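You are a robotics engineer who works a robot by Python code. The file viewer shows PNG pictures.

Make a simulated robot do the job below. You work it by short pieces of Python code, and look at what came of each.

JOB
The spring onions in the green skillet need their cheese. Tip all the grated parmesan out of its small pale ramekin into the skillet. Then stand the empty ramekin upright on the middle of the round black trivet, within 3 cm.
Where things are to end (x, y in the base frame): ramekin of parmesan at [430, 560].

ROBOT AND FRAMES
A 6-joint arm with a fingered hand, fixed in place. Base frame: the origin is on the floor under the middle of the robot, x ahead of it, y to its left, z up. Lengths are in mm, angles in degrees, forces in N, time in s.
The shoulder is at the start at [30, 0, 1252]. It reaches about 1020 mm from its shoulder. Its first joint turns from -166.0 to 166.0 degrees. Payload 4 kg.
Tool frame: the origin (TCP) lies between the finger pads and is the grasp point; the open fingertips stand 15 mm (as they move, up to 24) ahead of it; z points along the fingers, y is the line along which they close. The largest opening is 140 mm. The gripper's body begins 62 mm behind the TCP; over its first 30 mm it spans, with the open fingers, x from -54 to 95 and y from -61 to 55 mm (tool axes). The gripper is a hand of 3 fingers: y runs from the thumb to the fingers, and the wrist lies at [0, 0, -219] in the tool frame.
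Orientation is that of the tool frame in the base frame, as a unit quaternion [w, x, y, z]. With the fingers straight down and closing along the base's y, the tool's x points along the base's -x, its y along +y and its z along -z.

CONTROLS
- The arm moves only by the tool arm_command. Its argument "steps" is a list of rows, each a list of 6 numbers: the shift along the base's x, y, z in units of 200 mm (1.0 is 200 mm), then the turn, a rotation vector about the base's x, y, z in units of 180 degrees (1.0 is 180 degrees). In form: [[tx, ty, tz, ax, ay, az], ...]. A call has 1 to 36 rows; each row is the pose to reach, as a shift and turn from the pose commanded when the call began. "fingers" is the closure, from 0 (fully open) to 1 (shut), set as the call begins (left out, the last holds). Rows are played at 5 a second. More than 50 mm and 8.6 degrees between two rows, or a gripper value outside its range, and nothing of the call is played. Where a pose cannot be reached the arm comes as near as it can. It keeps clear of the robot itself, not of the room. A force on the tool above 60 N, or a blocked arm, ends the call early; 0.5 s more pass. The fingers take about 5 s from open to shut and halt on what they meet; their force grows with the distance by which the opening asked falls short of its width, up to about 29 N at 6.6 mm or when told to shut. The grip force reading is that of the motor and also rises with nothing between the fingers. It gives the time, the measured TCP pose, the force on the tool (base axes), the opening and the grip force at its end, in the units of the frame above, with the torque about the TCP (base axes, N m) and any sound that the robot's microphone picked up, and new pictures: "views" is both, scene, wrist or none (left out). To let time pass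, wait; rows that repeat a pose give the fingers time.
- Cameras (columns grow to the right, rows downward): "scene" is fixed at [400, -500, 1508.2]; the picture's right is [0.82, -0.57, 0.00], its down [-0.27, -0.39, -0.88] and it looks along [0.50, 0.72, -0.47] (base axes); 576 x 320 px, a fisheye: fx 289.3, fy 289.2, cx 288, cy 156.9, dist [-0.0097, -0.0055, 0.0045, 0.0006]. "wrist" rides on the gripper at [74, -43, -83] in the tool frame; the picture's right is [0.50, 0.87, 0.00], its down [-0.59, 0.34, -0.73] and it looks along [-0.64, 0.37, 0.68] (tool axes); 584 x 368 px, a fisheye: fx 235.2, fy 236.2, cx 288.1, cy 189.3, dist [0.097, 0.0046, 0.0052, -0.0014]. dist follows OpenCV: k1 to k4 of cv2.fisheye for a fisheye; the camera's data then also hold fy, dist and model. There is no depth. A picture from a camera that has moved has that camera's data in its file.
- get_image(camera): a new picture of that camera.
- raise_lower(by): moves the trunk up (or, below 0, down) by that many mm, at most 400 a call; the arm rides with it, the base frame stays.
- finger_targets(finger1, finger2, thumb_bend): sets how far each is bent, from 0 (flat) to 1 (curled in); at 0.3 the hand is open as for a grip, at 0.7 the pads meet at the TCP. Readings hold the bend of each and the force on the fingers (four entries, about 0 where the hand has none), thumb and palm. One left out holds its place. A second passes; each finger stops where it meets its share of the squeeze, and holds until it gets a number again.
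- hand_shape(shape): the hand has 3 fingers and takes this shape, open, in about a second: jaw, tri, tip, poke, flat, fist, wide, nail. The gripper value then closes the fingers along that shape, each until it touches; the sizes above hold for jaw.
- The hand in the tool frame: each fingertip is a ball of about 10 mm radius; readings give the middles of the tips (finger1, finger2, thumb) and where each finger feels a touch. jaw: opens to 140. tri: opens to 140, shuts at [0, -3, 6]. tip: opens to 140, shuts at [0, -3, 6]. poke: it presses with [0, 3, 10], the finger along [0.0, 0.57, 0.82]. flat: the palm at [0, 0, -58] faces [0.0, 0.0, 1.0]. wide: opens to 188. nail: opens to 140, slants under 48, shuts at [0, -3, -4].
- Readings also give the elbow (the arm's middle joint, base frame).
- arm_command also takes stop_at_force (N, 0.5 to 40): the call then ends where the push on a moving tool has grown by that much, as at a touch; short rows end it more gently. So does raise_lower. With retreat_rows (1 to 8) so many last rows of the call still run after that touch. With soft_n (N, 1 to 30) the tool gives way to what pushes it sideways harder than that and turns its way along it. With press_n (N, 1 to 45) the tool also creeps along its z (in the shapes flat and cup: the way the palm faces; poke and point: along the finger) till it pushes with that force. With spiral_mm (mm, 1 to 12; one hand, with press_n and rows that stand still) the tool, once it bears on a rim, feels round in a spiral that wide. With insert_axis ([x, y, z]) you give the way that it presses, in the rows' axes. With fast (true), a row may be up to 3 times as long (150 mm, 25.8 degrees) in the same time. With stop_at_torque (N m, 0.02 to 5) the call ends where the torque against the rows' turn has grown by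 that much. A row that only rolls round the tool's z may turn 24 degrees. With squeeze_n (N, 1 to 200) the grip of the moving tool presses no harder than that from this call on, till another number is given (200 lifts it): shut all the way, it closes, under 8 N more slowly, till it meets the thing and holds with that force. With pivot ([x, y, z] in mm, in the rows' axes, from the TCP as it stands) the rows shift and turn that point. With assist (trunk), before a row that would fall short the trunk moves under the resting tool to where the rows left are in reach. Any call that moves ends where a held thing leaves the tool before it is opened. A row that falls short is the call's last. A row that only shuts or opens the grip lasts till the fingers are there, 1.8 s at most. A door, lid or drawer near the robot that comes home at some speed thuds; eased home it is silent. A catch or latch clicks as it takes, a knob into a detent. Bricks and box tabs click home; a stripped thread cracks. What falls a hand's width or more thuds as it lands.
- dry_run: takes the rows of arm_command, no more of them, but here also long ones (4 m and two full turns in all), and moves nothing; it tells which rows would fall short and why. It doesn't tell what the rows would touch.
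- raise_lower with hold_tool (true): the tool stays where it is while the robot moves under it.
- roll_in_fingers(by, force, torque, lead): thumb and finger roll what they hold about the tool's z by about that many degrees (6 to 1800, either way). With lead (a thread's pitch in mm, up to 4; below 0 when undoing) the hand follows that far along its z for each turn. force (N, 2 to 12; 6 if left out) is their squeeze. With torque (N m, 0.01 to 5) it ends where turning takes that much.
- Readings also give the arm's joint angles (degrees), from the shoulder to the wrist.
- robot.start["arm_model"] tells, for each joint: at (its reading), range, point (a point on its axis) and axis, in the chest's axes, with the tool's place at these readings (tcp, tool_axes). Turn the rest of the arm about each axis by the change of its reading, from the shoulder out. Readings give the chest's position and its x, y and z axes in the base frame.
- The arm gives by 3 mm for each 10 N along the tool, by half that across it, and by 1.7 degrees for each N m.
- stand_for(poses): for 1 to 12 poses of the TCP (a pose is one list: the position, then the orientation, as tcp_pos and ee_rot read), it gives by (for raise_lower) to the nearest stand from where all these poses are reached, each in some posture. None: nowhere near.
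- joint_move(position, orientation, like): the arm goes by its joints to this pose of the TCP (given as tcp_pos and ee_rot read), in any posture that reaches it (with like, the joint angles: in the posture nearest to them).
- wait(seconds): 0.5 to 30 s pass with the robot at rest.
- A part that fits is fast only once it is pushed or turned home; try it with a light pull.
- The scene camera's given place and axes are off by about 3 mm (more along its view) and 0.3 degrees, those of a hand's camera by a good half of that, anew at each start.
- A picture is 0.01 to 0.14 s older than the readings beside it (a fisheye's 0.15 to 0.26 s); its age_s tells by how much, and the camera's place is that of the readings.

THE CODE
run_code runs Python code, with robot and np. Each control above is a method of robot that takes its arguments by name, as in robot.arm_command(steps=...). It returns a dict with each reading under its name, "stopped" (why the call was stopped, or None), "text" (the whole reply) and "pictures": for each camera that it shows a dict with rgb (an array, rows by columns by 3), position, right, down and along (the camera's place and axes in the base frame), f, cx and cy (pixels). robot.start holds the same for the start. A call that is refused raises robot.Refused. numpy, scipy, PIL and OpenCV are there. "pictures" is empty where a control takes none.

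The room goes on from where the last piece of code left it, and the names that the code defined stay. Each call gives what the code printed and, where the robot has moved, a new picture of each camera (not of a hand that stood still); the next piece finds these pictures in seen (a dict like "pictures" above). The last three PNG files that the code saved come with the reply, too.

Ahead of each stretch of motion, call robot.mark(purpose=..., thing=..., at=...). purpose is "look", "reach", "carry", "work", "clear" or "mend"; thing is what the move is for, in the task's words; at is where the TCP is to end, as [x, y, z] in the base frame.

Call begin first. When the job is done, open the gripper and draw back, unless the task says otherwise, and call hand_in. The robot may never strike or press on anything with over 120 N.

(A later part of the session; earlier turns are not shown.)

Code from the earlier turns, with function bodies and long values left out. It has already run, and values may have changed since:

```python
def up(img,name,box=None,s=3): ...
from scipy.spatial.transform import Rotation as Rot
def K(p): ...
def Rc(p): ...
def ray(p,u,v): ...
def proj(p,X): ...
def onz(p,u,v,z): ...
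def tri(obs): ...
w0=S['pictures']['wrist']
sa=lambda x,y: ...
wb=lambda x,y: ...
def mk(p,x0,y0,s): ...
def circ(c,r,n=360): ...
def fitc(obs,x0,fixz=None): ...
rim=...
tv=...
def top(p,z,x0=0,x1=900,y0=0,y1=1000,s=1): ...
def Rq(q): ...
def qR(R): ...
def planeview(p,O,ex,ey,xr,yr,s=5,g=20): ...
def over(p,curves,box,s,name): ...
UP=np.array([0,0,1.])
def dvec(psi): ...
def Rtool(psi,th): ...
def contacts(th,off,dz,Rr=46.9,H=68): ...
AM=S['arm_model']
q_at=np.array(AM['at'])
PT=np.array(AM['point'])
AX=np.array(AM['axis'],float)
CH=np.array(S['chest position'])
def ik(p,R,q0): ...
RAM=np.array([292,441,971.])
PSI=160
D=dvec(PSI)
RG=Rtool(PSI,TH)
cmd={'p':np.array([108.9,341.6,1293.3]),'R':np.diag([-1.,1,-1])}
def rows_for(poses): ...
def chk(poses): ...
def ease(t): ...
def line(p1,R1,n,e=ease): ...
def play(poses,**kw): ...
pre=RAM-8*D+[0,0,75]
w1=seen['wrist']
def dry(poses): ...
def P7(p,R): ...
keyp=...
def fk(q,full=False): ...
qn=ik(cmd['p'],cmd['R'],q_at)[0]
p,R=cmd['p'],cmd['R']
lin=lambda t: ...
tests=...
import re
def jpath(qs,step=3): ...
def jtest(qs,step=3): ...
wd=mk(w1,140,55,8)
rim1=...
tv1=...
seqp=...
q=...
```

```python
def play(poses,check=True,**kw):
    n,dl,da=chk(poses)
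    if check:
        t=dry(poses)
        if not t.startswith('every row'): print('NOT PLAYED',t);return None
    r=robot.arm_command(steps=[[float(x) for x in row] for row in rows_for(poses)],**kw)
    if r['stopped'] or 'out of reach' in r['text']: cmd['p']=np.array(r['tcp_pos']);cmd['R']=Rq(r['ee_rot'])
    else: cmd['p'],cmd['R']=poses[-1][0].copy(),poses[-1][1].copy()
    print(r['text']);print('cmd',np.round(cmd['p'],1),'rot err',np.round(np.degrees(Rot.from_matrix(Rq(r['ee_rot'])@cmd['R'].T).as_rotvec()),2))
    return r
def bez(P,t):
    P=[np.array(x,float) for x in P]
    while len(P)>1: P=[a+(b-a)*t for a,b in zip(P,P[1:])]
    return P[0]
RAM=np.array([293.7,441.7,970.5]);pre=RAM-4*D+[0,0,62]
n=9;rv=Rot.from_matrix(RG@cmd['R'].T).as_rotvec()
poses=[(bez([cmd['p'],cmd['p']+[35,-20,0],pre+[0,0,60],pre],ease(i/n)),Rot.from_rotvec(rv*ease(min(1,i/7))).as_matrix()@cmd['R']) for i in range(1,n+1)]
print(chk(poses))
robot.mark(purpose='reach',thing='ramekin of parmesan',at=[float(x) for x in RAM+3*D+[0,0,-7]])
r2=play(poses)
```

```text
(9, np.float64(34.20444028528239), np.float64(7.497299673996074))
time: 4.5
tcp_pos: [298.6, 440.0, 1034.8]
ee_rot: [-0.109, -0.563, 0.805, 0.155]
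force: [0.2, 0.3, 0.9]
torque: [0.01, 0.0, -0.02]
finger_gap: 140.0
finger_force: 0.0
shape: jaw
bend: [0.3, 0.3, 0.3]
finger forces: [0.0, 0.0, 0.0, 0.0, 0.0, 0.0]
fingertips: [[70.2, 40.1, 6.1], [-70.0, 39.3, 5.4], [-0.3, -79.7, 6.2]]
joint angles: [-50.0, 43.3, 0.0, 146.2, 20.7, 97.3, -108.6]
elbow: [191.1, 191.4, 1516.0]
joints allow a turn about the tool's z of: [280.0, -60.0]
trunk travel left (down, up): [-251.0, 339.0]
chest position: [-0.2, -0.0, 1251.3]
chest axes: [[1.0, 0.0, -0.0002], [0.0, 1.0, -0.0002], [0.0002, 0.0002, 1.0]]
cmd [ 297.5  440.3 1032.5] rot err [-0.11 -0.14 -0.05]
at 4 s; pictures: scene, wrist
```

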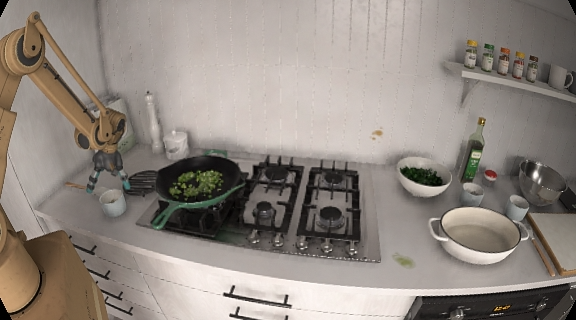

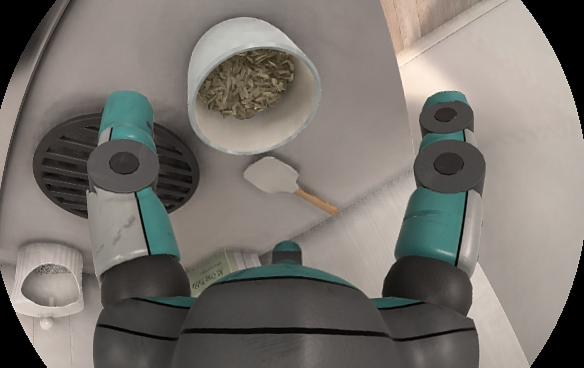

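```python
w2=seen['wrist'];s2=seen['scene']
print(w2['position'],cmd['p']+RG@[73.6,-44.2,-82.9])
over(w2,[circ(RAM,46.8,90),circ([293.7,441.7,908],38,90)],(170,5,340,175),7,'a.png')
over(w2,[circ([423.2,550.6,926.7],88.3,90),circ([430,560,920],88.3,90)],(20,95,215,235),6,'b.png')
up(s2['rgb'],'c.png',(0,0,260,320),4)
```

```text
[ 339.4  344.7 1093.8] [ 339.97817363  346.53263825 1092.80593011]
at 4 s; pictures: a.png, b.png, c.png
```

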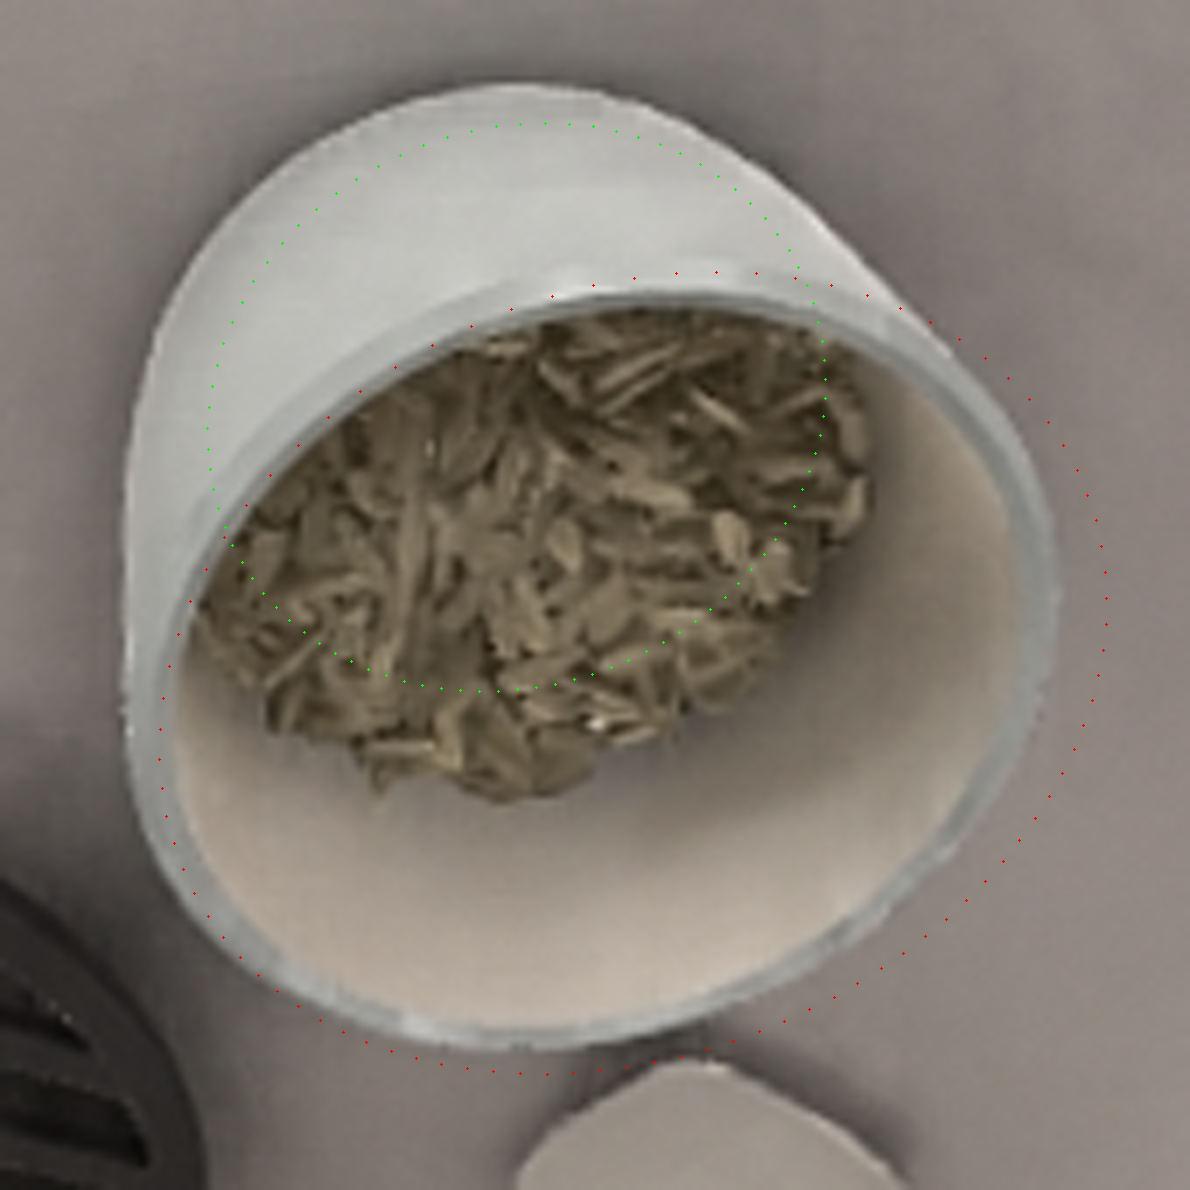

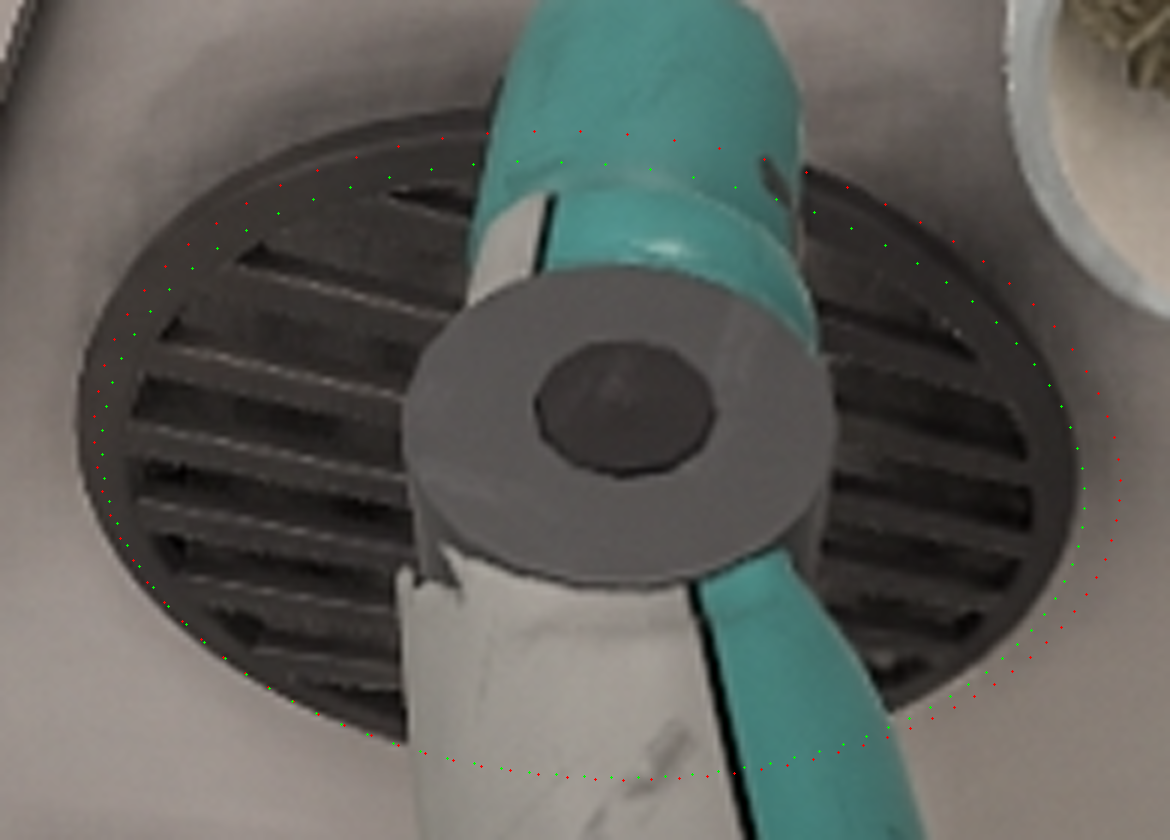

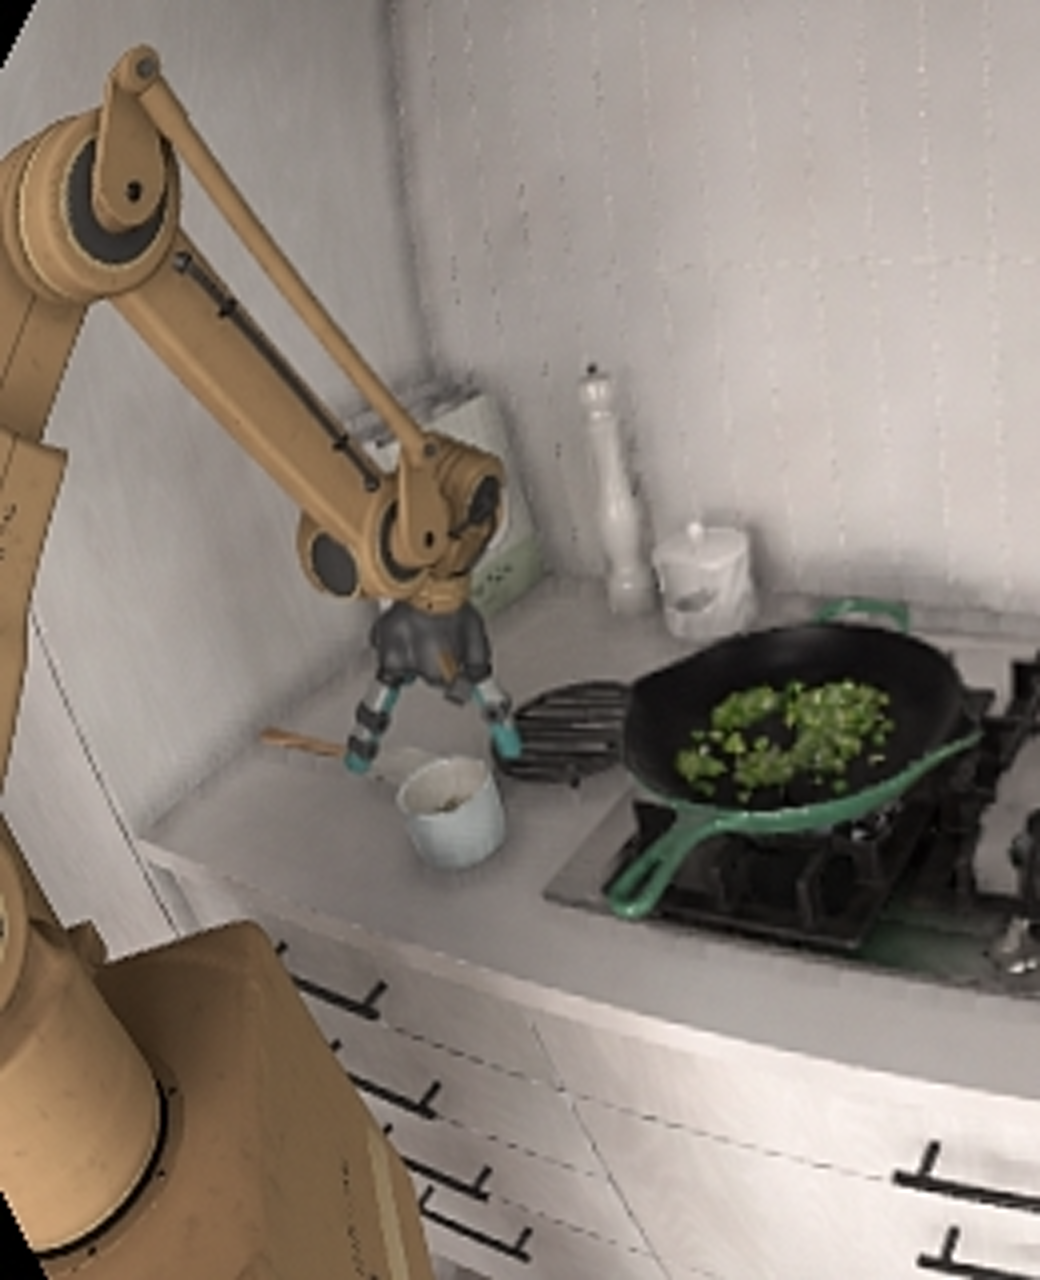

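```python
we=mk(w2,170,5,7);wf=mk(w2,20,95,6)
rim2=[we(*q) for q in [(124,720),(150,850),(240,960),(370,1030),(520,1052),(700,1020),(860,935),(990,795),(1060,600),(1030,460),(950,355),(800,275),(640,262),(480,300),(330,380),(200,520)]]
print('rim w2 only z=970',fitc(rim2,[295,440,970,46],970))
print('rim all',fitc(rim+rim1+rim2,[291,441,970,46]))
print('rim wrist',fitc(rim[:12]+rim1+rim2,[291,441,970,46]))
tv2=[wf(*q) for q in [(77,420),(110,550),(200,650),(300,710),(400,745),(900,708),(1010,630),(1080,490),(1040,360),(940,255),(820,185),(460,125),(300,160),(150,265)]]
print('trivet',fitc(tv+tv1+tv2,[430,560,920,85]))
print('trivet wrist',fitc(tv[:12]+tv1+tv2,[430,560,920,85]))
for off in (0,3,6):
    for dz in (-6,-9,-12): print(off,dz,contacts(22,off,dz,46))
```

```text
rim w2 only z=970 (array([297.7, 439.6, 970. ,  45.1]), array([ 0.9,  0.8, -0.2, -0.2,  0.1,  0. , -0.3, -0.9,  0.1,  0.1,  0.4,
        0.7,  0.2, -0.6, -0.7, -0.9]))
rim all (array([295.9, 443.7, 965.1,  47.1]), array([ 0.3,  0.4,  0.3, -0.1, -0.3, -0.6, -0.4,  0.3,  0.5,  0.2, -0.1,
        0.2,  2. ,  1.6,  1.4,  1.1,  0.7, -0.6, -1.7, -0.9,  0.1,  0.8,
        0.5,  1.1,  0.9,  0.3,  0.2,  0.7,  0.8,  0.3,  0.2,  0.2,  0.5,
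        0.1, -0.3, -1. , -0.6,  0.8,  0.5, -0.6, -0.6, -0.4, -0.4, -0.8,
       -1.3, -0.4, -0.2,  0.3,  0.8,  0.3, -0.5, -0.6, -0.9]))
rim wrist (array([296. , 443.8, 964.7,  47.1]), array([ 0.4,  0.5,  0.4, -0. , -0.3, -0.6, -0.4,  0.3,  0.5,  0.2, -0.1,
        0.2,  0.6,  1.1,  0.9,  0.3,  0.3,  0.8,  0.9,  0.3,  0.2,  0.2,
        0.5,  0.2, -0.3, -1. , -0.6,  0.6,  0.4, -0.6, -0.5, -0.3, -0.2,
       -0.5, -1. , -0. ,  0.1,  0.5,  0.8,  0.3, -0.6, -0.8, -1.1]))
trivet (array([431.3, 557.1, 918.3,  90.4]), array([ 0.3,  0.5,  1.3,  1.2,  1. , -0.1, -0.7, -0.6, -0.2, -0.3, -0.3,
       -0.2,  1.5,  1.6,  1.4,  1.4,  1. ,  1.1, -0.1, -0.9,  0.9,  0.8,
        1.3, -0.4, -0.2,  0.6,  1.2,  0.8, -0.4, -1.9, -0.4,  0.5,  0.9,
        0.9,  0.6, -0.6, -1.3, -1. , -1. , -0.5,  0.2,  0.6,  0.3, -1.5]))
trivet wrist (array([432.1, 558. , 917.1,  90.7]), array([ 0.4,  0.6,  1.3,  1.2,  0.9, -0.2, -0.8, -0.7, -0.2, -0.3, -0.3,
       -0.1, -0.8,  0.9,  0.8,  1.3, -0.4, -0.2,  0.6,  1.2,  0.8, -0.3,
       -1.8, -0.4,  0.6,  1. ,  1.1,  0.9, -0.3, -0.8, -0.5, -0.7, -0.2,
        0.3,  0.5,  0.1, -1.6]))
0 -6 ['ang 10.0 s 64 c [-40.  22.   0.] nel 21 tip [-50.  32.  -7.]', 'ang 15.2 s 76 c [ -0. -46. -41.] nel 0 tip [ -0. -56. -41.]']
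0 -9 ['ang 11.0 s 61 c [-41.  21.   0.] nel 21 tip [-52.  33. -10.]', 'ang 15.2 s 76 c [ -0. -46. -44.] nel 0 tip [ -0. -56. -44.]']
0 -12 ['ang 12.1 s 58 c [-41.  20.   0.] nel 24 tip [-53.  33. -12.]', 'ang 15.2 s 76 c [ -0. -46. -47.] nel 0 tip [ -0. -56. -47.]']
3 -6 ['ang 8.7 s 64 c [-39.  24.   0.] nel 21 tip [-49.  34.  -8.]', 'ang 17.5 s 76 c [ -0. -46. -42.] nel 0 tip [ -0. -56. -42.]']
3 -9 ['ang 9.7 s 60 c [-40.  23.   0.] nel 21 tip [-50.  35. -11.]', 'ang 17.5 s 76 c [ -0. -46. -45.] nel 0 tip [ -0. -56. -45.]']
3 -12 ['ang 10.9 s 57 c [-40.  22.   0.] nel 24 tip [-51.  35. -13.]', 'ang 17.5 s 76 c [ -0. -46. -48.] nel 0 tip [ -0. -56. -48.]']
6 -6 ['ang 7.4 s 63 c [-38.  26.   0.] nel 21 tip [-48.  37.  -9.]', 'ang 19.7 s 76 c [ -0. -46. -42.] nel 0 tip [ -0. -56. -42.]']
6 -9 ['ang 8.4 s 60 c [-39.  25.   0.] nel 21 tip [-49.  37. -11.]', 'ang 19.7 s 76 c [ -0. -46. -45.] nel 0 tip [ -0. -56. -45.]']
6 -12 ['ang 9.4 s 57 c [-39.  24.   0.] nel 21 tip [-50.  38. -14.]', 'ang 19.7 s 76 c [ -0. -46. -48.] nel 0 tip [ -0. -56. -48.]']
at 4 s; pictures: none, as the robot has not moved
```

```python
RAM=np.array([296.3,442.8,966.]);G=RAM+3*D+[0,0,-8.5]
robot.mark(purpose='reach',thing='ramekin of parmesan',at=[float(x) for x in G])
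r3=play(line(G,RG,6),views='wrist')
if r3 and not r3['stopped'] and np.linalg.norm(r3['force'])<4:
    w3=r3['pictures']['wrist']
    r4=play([(G,RG)],fingers=1.0,squeeze_n=20)
    over(w3,[circ(RAM,46.6,90)],(80,40,500,330),3,'a.png')
```

```text
time: 6.1
tcp_pos: [294.9, 442.0, 958.0]
ee_rot: [-0.109, -0.562, 0.805, 0.156]
force: [0.2, 0.8, -0.1]
torque: [0.0, 0.02, -0.02]
finger_gap: 140.0
finger_force: 0.2
shape: jaw
bend: [0.3, 0.3, 0.3]
finger forces: [0.0, 0.0, 0.1, 0.0, 0.0, 0.1]
fingertips: [[70.2, 40.1, 6.1], [-70.0, 39.3, 5.4], [-0.3, -79.7, 6.2]]
joint angles: [-50.5, 53.9, 0.0, 155.0, 20.8, 97.1, -108.0]
elbow: [217.8, 226.3, 1466.4]
joints allow a turn about the tool's z of: [280.0, -60.0]
trunk travel left (down, up): [-251.0, 339.0]
chest position: [-0.2, -0.0, 1251.3]
chest axes: [[1.0, 0.0, -0.0002], [0.0, 1.0, -0.0002], [0.0002, 0.0002, 1.0]]
cmd [293.5 443.8 957.5] rot err [-0.03 -0.05 -0.16]
time: 9.0
tcp_pos: [295.0, 442.0, 958.0]
ee_rot: [-0.108, -0.562, 0.805, 0.155]
force: [0.2, -0.2, -1.0]
mean force: [0.12, -0.05, 0.06]
torque: [0.01, -0.08, -0.01]
finger_gap: 89.7
finger_force: 20.0
shape: jaw
bend: [0.46, 0.43, 0.44]
finger forces: [17.1, 16.2, 0.0, 0.1, 16.4, 0.0]
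fingertips: [[45.8, 25.9, 5.3], [-49.8, 29.5, 5.6], [-0.4, -56.8, 4.8]]
touch: [[39.8, 22.3, 4.4], [-42.9, 25.4, 5.9], [1.4, -49.5, 7.7]]
joint angles: [-50.6, 53.8, 0.0, 155.0, 20.7, 97.0, -108.0]
elbow: [217.8, 226.3, 1466.4]
joints allow a turn about the tool's z of: [280.0, -60.0]
trunk travel left (down, up): [-251.0, 339.0]
chest position: [-0.1, 0.1, 1251.2]
chest axes: [[1.0, 0.0, -0.0003], [0.0, 1.0, -0.0003], [0.0003, 0.0003, 1.0]]
cmd [293.5 443.8 957.5] rot err [-0.06 -0.21 -0.16]
at 9 s; pictures: scene, wrist, a.png
```

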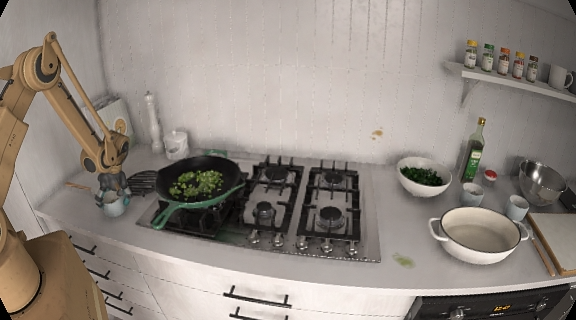

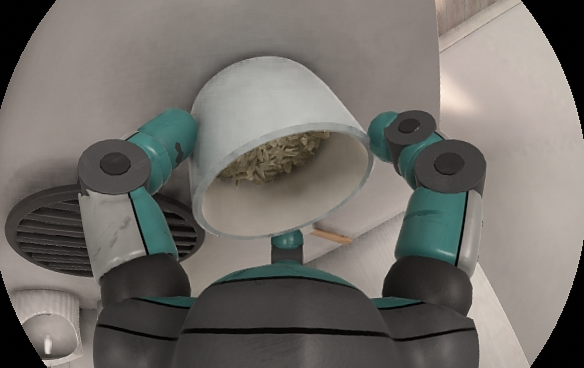

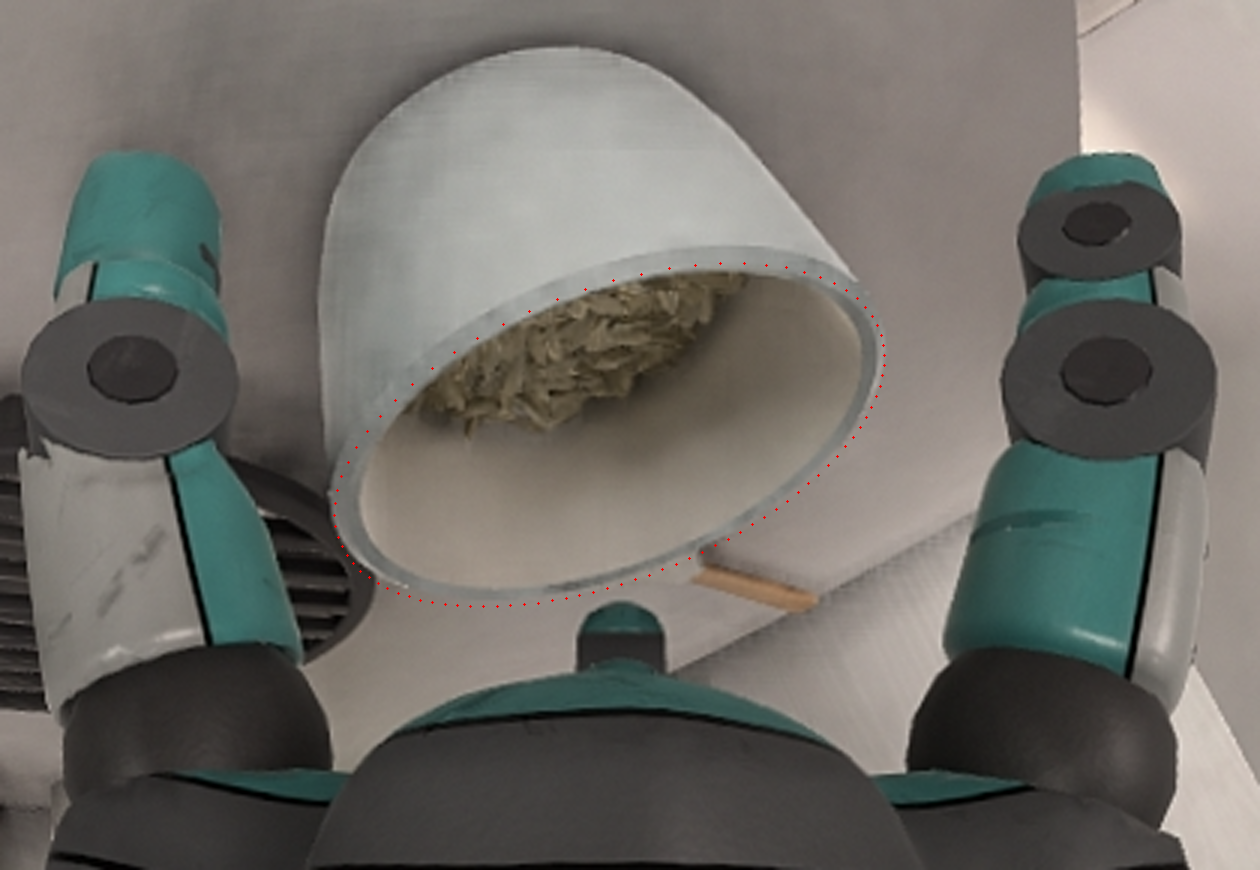

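```python
w4=seen['wrist']
wg=mk(w3,80,40,3)
rim3=[wg(*q) for q in [(328,500),(345,555),(400,592),(490,603),(600,585),(720,535),(820,462),(885,355),(860,290),(780,250),(680,246),(560,280),(450,337),(365,420)]]
print('w3 r=46.5 fit',fitc(rim2+rim3,[296,442,966,46]))
for r in (r4,):
    R=Rq(r['ee_rot']);p=np.array(r['tcp_pos'])
    print('tips',np.round(np.array(r['fingertips'])@R.T+p,1));print('touch',np.round(np.array(r['touch'])@R.T+p,1))
up(w4['rgb'],'a.png',(80,40,500,330),3)
```

```text
w3 r=46.5 fit (array([295.4, 444.8, 963.1,  48.1]), array([ 0.2,  0.1, -0.8, -0.6, -0.3, -0.3, -0.7, -1.3, -0.6, -0.7, -0.5,
       -0.2, -0.8, -1.6, -1.6, -1.8,  0.7,  1.3,  1.6,  1.2,  0.7, -0.1,
       -0.5,  1. ,  0.6,  1.3,  2.1,  0.6,  0.2, -1. ]))
tips [[254.8 408.  962.7]
 [284.5 498.9 963.8]
 [343.  424.8 932.5]]
touch [[260.3 412.3 962.2]
 [285.6 491.2 962. ]
 [335.  425.8 932.5]]
at 9 s; pictures: a.png
```

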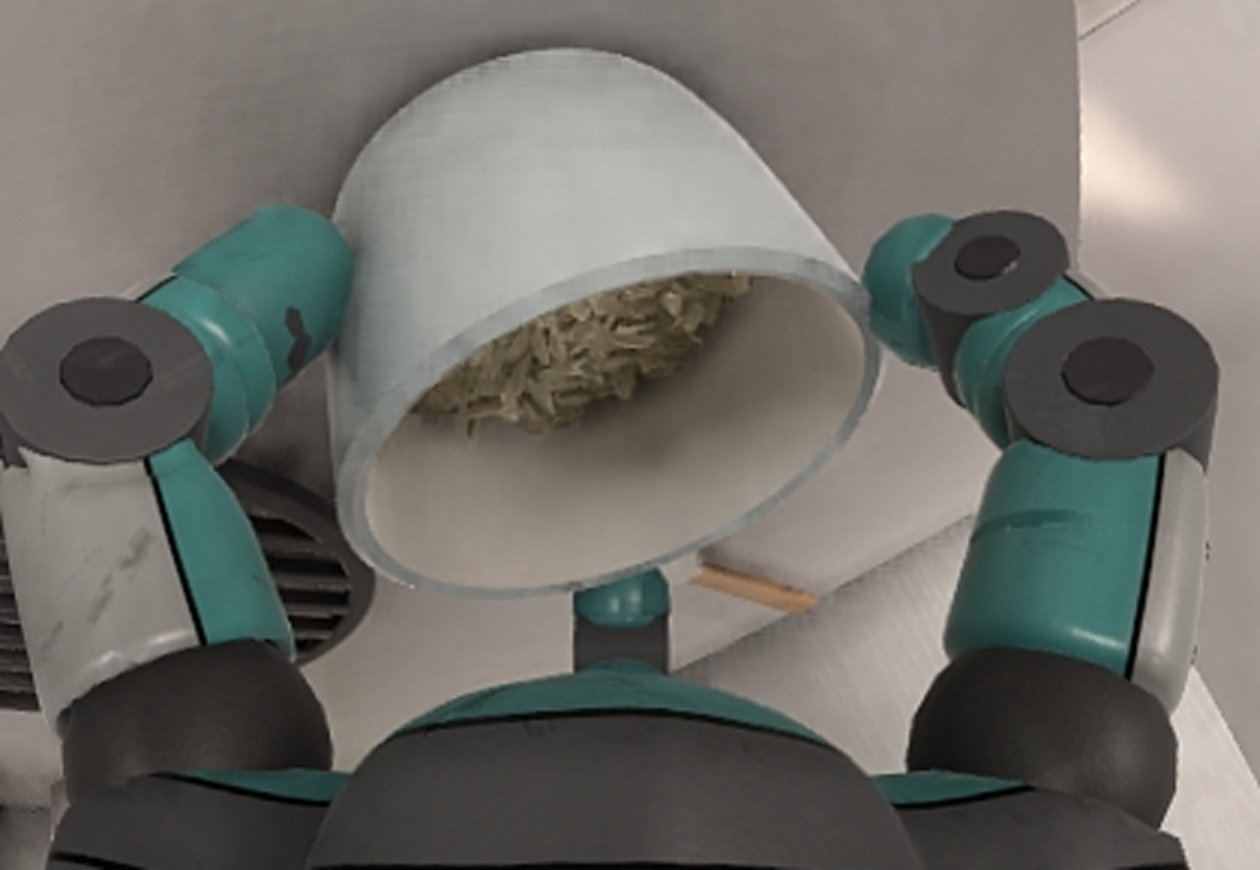

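```python
TH=19;RG2=Rtool(PSI,TH);G2=G+[0,3,-11.5]
robot.mark(purpose='mend',thing='ramekin of parmesan',at=[float(x) for x in G2])
r5=play([(G,RG)],fingers=0.24)
if r5['finger_gap']>100:
    r6=play(line(G2,RG2,3))
    if np.linalg.norm(r6['force'])<4:
        r7=play([(G2,RG2)],fingers=1.0,squeeze_n=20,views='wrist')
        up(r7['pictures']['wrist']['rgb'],'a.png',(80,40,500,330),3)
```

```text
time: 10.4
tcp_pos: [294.9, 442.0, 958.2]
ee_rot: [-0.109, -0.562, 0.805, 0.156]
force: [0.1, 0.6, 0.8]
mean force: [0.1, -0.12, -0.04]
torque: [-0.01, 0.01, 0.0]
finger_gap: 106.5
finger_force: 0.1
shape: jaw
bend: [0.4, 0.39, 0.4]
finger forces: [0.0, 0.0, 0.0, 0.0, 0.0, 0.0]
fingertips: [[55.1, 31.1, 5.3], [-55.9, 31.6, 4.1], [-0.4, -63.5, 5.3]]
joint angles: [-50.5, 53.9, 0.0, 154.9, 20.8, 97.1, -108.0]
elbow: [217.8, 226.3, 1466.4]
joints allow a turn about the tool's z of: [280.0, -60.0]
trunk travel left (down, up): [-251.0, 339.0]
chest position: [-0.2, -0.0, 1251.3]
chest axes: [[1.0, 0.0, -0.0002], [0.0, 1.0, -0.0003], [0.0002, 0.0003, 1.0]]
cmd [293.5 443.8 957.5] rot err [-0.03 -0.05 -0.16]
time: 11.4
tcp_pos: [294.5, 445.1, 947.4]
ee_rot: [-0.096, -0.564, 0.809, 0.135]
force: [-0.4, -0.3, -1.0]
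torque: [-0.02, -0.02, 0.02]
finger_gap: 105.9
finger_force: 0.1
shape: jaw
bend: [0.4, 0.39, 0.4]
finger forces: [0.0, 0.1, 0.0, 0.0, 0.0, 0.0]
fingertips: [[55.1, 31.1, 5.3], [-54.6, 32.2, 5.1], [-0.4, -63.5, 5.3]]
joint angles: [-51.8, 54.9, 0.0, 155.8, 18.2, 95.9, -107.1]
elbow: [213.1, 236.5, 1459.2]
joints allow a turn about the tool's z of: [280.0, -60.0]
trunk travel left (down, up): [-251.0, 339.0]
chest position: [-0.3, 0.1, 1251.3]
chest axes: [[1.0, 0.0, -0.0001], [0.0, 1.0, -0.0003], [0.0001, 0.0003, 1.0]]
cmd [293.5 446.8 946. ] rot err [-0.14  0.13 -0.21]
time: 13.1
tcp_pos: [294.5, 445.3, 947.0]
ee_rot: [-0.095, -0.565, 0.808, 0.135]
force: [0.1, 0.6, 0.1]
mean force: [0.22, -0.06, -0.03]
torque: [-0.01, -0.02, -0.01]
finger_gap: 86.9
finger_force: 19.7
shape: jaw
bend: [0.45, 0.45, 0.45]
finger forces: [16.8, 16.1, 0.0, 0.1, 17.7, 0.1]
fingertips: [[46.2, 27.6, 4.8], [-47.6, 27.3, 4.3], [-0.1, -53.4, 4.5]]
touch: [[41.0, 24.3, 4.1], [-39.3, 25.0, 3.3], [1.7, -47.3, 7.1]]
joint angles: [-51.8, 54.9, 0.0, 155.9, 18.1, 95.8, -107.1]
elbow: [213.1, 236.5, 1459.2]
joints allow a turn about the tool's z of: [280.0, -60.0]
trunk travel left (down, up): [-251.0, 339.0]
chest position: [-0.1, 0.1, 1251.2]
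chest axes: [[1.0, 0.0, -0.0003], [0.0, 1.0, -0.0003], [0.0003, 0.0003, 1.0]]
cmd [293.5 446.8 946. ] rot err [-0.05  0.03 -0.06]
at 13 s; pictures: scene, wrist, a.png
```

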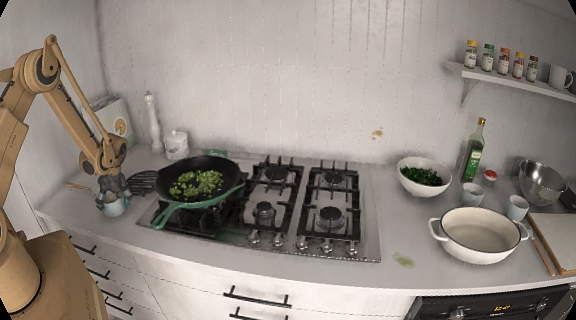

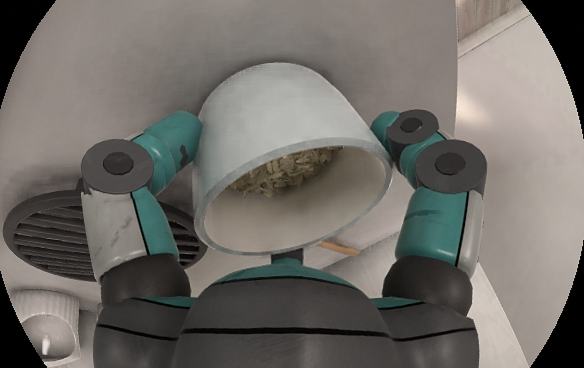

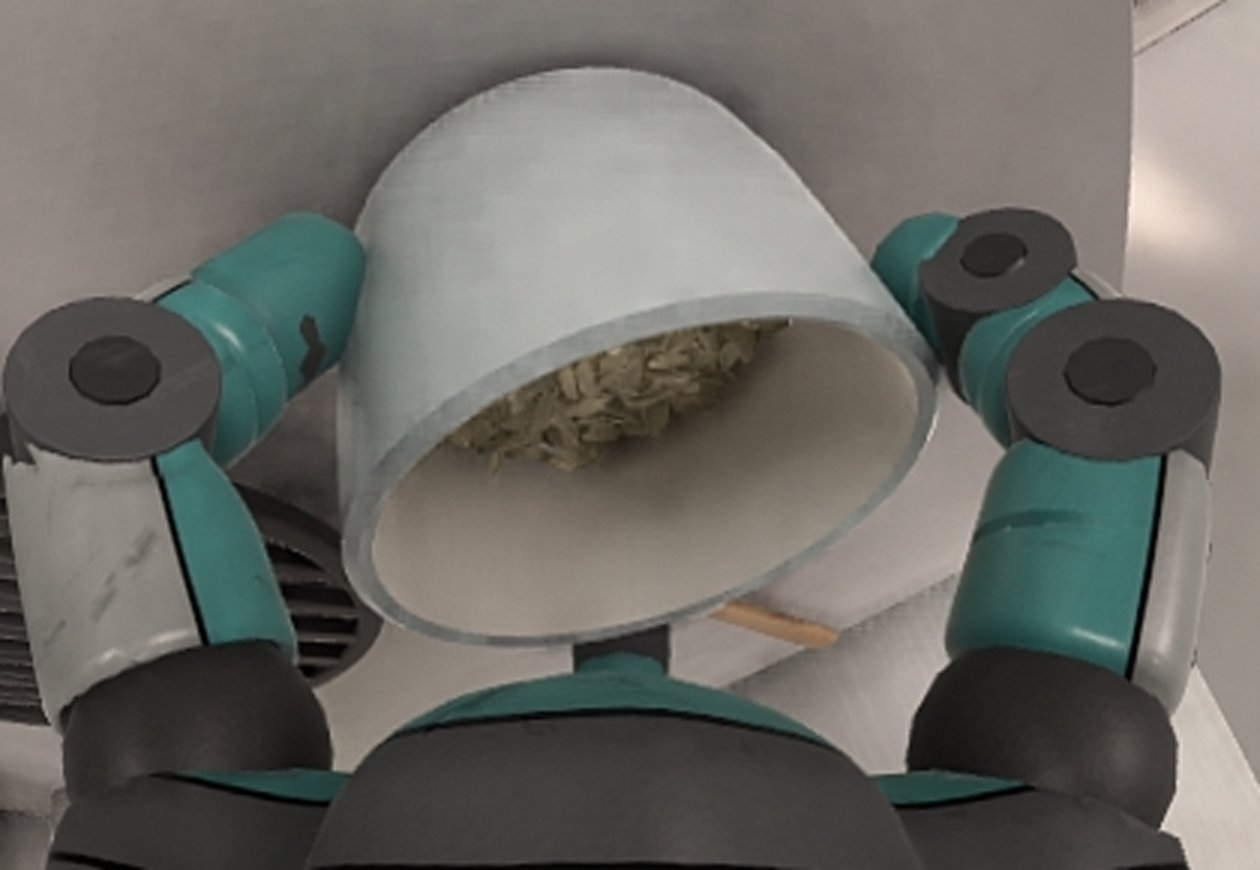

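```python
w7=r7['pictures']['wrist']
RIMt=RG2.T@np.array([-1,.4,16.5]);At=RG2.T@UP;Dt=RG2.T@D;LIPt=RIMt+45*Dt
aa=np.linspace(0,2*np.pi,36,endpoint=False)
def ring(z,r): return np.stack([r*np.cos(aa),r*np.sin(aa),np.full(36,z)],1)
HAND=np.vstack([ring(z,np.interp(-z,[58,105,125,156,158,262],[57,57,36,32,50,50])) for z in range(-262,-57,4)]+[ring(z,12)+r*dvec(az) for az in (30,150,270) for z,r in((12,54),(0,57),(-15,63),(-30,68),(-45,60))])
RAMP=np.vstack([RIMt-h*At+47*(np.outer(np.cos(aa),[1,0,0])+np.outer(np.sin(aa),Dt)) for h in (0,20,40,63)])
SKP=np.vstack([circ([603,323,1010-h],150-.6*h,180) for h in (0,15,30,45)]+[np.array([[603,323,1008]])+r*dvec(135) for r in (155,160,168)])
from scipy.spatial import cKDTree
TR=cKDTree(SKP)
def clear(p,R): return TR.query(HAND@R.T+p)[0].min(),TR.query(RAMP@R.T+p)[0].min()
SKC=np.array([608,326,0.])
def pourpose(al,s,z):
    R=Rtool(PSI,TH-al);return SKC+s*D+[0,0,z]-R@LIPt,R
for s in (-15,0,15,30):
    out=[]
    for al in (60,80,90,100,110,120,130,140,150):
        for z in range(1200,1000,-2):
            if min(clear(*pourpose(al,s,z)))<16: break
        q,e=ik(*pourpose(al,s,z),[-50,62,0,161,-88,70,-91]);out.append((al,z,int(q[3])))
    print(s,out)
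over(w1,[circ([603,323,1010],148,180),circ([612,327,1003],150,180)],(0,60,200,280),5,'a.png')
over(w0,[circ([603,323,1010],148,180),circ([612,327,1003],150,180)],(110,140,280,270),6,'b.png')
```

```text
-15 [(60, 1002, 141), (80, 1002, 150), (90, 1002, 154), (100, 1002, 158), (110, 1028, 159), (120, 1060, 160), (130, 1092, 160), (140, 1130, 160), (150, 1178, 158)]
0 [(60, 1002, 142), (80, 1002, 151), (90, 1002, 155), (100, 1002, 159), (110, 1028, 160), (120, 1056, 161), (130, 1086, 162), (140, 1122, 161), (150, 1166, 160)]
15 [(60, 1002, 143), (80, 1002, 152), (90, 1002, 156), (100, 1002, 160), (110, 1012, 162), (120, 1042, 163), (130, 1080, 163), (140, 1112, 163), (150, 1152, 161)]
30 [(60, 1002, 144), (80, 1002, 153), (90, 1002, 157), (100, 1002, 161), (110, 1022, 162), (120, 1040, 164), (130, 1058, 165), (140, 1102, 164), (150, 1138, 163)]
at 13 s; pictures: a.png, b.png
```

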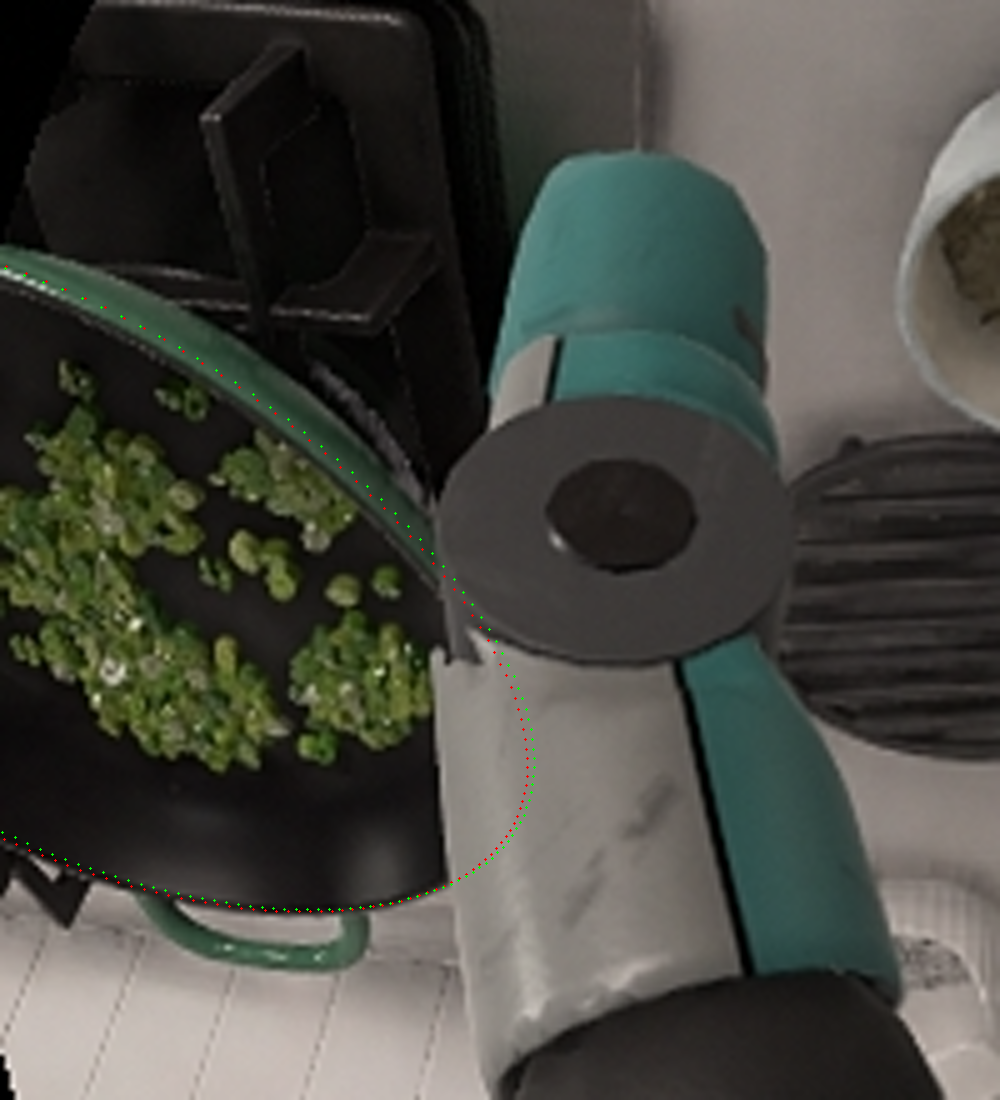

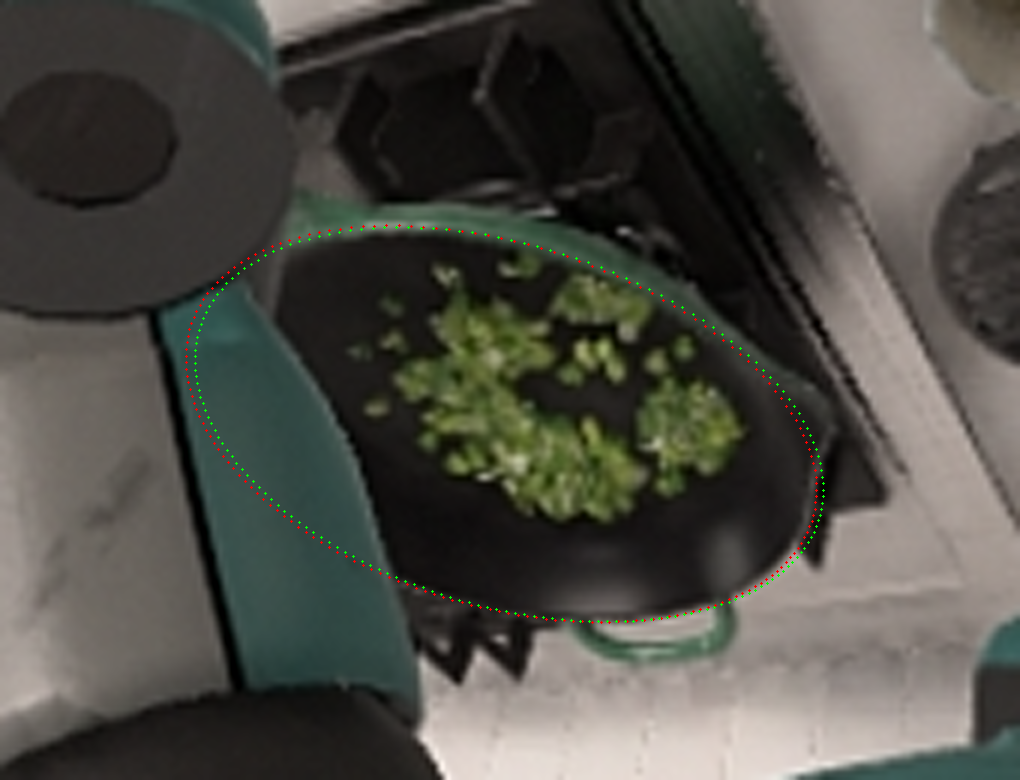

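```python
pe,Re=pourpose(45,-5,1085);n=18
poses=[]
for i in range(1,n+1):
    t=ease(i/n);al=45*ease(np.clip((i-7)/(n-7),0,1))
    poses.append((bez([G2,G2+[0,0,170],G2+[70,-25,180],pe],t),Rtool(PSI,TH-al)))
print(chk(poses),np.round(pe));cl=[min(clear(*x)) for x in poses];print(np.round(cl),[int(x[0][2]) for x in poses])
if min(cl)>25 and chk(poses)[1]<50:
    robot.mark(purpose='carry',thing='ramekin of parmesan',at=[float(x) for x in pe])
    r8=play(poses)
```

```text
(18, np.float64(45.29496516415696), np.float64(6.11945905334335)) [ 654.  309. 1106.]
[ 98. 101. 100.  94.  91.  90.  90.  85.  73.  61.  61.  49.  49.  87.
 108.  99.  85.  79.] [950, 962, 981, 1002, 1025, 1048, 1068, 1084, 1097, 1105, 1111, 1113, 1113, 1111, 1109, 1107, 1106, 1105]
time: 17.2
tcp_pos: [655.1, 308.2, 1108.0]
ee_rot: [0.131, -0.56, 0.797, -0.184]
force: [-0.4, 0.3, -3.0]
torque: [0.03, 0.03, -0.05]
finger_gap: 86.7
finger_force: 20.0
shape: jaw
bend: [0.45, 0.45, 0.45]
finger forces: [17.7, 16.5, 0.0, 0.1, 17.0, 0.0]
fingertips: [[46.2, 27.6, 4.8], [-47.6, 27.3, 4.3], [-0.1, -53.4, 4.5]]
touch: [[41.3, 24.3, 4.2], [-40.2, 25.4, 4.1], [1.4, -46.9, 7.7]]
joint angles: [-32.4, 46.0, 0.0, 126.3, -21.0, 74.2, -124.9]
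elbow: [250.1, 139.8, 1505.6]
joints allow a turn about the tool's z of: [290.0, -40.0]
trunk travel left (down, up): [-251.0, 339.0]
chest position: [0.1, 0.2, 1251.2]
chest axes: [[1.0, 0.0, -0.0004], [0.0, 1.0, -0.0004], [0.0004, 0.0004, 1.0]]
cmd [ 654.3  309.1 1105.9] rot err [ 0.11 -0.16  0.22]
at 17 s; pictures: scene, wrist
```

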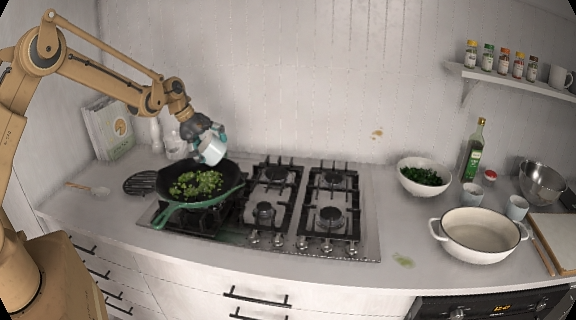

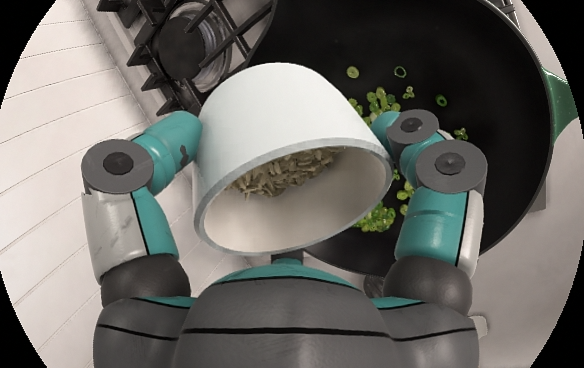

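```python
w8=seen['wrist']
over(w8,[circ([603,323,1010],148,180),circ([612,327,1003],150,180)],(220,0,584,300),4,'a.png')
```

```text
at 17 s; pictures: a.png
```

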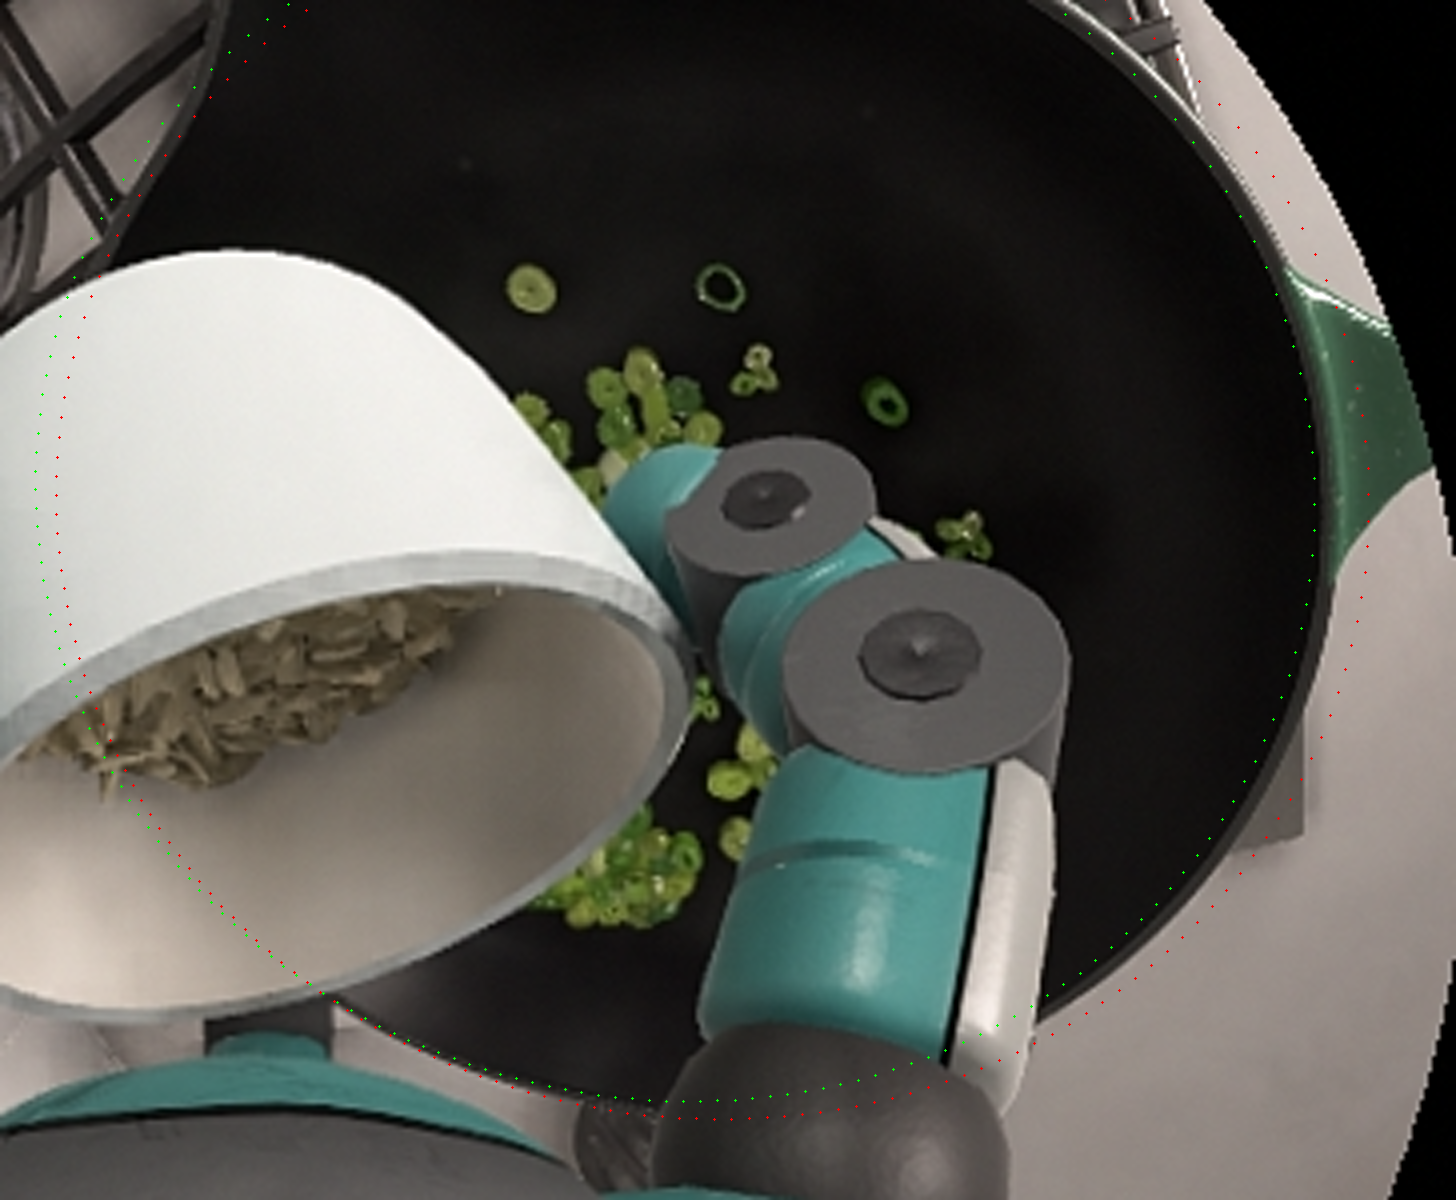

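```python
from scipy.interpolate import PchipInterpolator as PC
ZL=PC([45,60,80,90,100,110,120,130,140,150],[1085,1064,1040,1032,1031,1040,1060,1088,1120,1158])
SL=PC([45,90,120,140,150],[-5,-8,-4,6,12])
AL=PC([0,1,7,26,28],[45,47,75,117.5,120])
poses=[pourpose(float(AL(i)),float(SL(AL(i))),float(ZL(AL(i)))) for i in range(1,29)]
cl=[min(clear(*x)) for x in poses];print(chk(poses),np.round(cl))
if min(cl)>14:
    robot.mark(purpose='work',thing='tip the grated parmesan from the ramekin into the green skillet',at=[float(x) for x in poses[-1][0]])
    r9=play(poses)
```

```text
(28, np.float64(4.721663202352491), np.float64(5.512272092198384)) [79. 77. 75. 74. 72. 72. 72. 72. 72. 72. 73. 74. 67. 60. 53. 47. 41. 37.
 33. 30. 27. 25. 23. 21. 20. 19. 19. 18.]
time: 23.3
tcp_pos: [605.0, 327.2, 1109.9]
ee_rot: [-0.443, 0.367, -0.52, 0.631]
force: [0.2, 0.6, -1.6]
torque: [0.04, 0.07, -0.01]
finger_gap: 86.5
finger_force: 19.7
shape: jaw
bend: [0.45, 0.45, 0.45]
finger forces: [19.0, 17.5, 0.0, 0.0, 19.0, 0.1]
fingertips: [[46.2, 27.6, 4.8], [-47.6, 27.3, 4.3], [-0.1, -53.4, 4.5]]
touch: [[41.1, 23.3, 4.2], [-40.2, 25.2, 4.7], [0.9, -46.7, 7.1]]
joint angles: [-47.1, 68.1, 0.0, 161.4, -101.9, 67.3, -85.4]
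elbow: [261.0, 246.0, 1386.2]
joints allow a turn about the tool's z of: [250.0, -80.0]
trunk travel left (down, up): [-251.0, 339.0]
chest position: [0.1, 0.2, 1251.2]
chest axes: [[1.0, 0.0, -0.0004], [0.0, 1.0, -0.0004], [0.0004, 0.0004, 1.0]]
cmd [ 603.5  327.6 1108.2] rot err [-0.1   0.12  0.26]
at 24 s; pictures: scene, wrist
```

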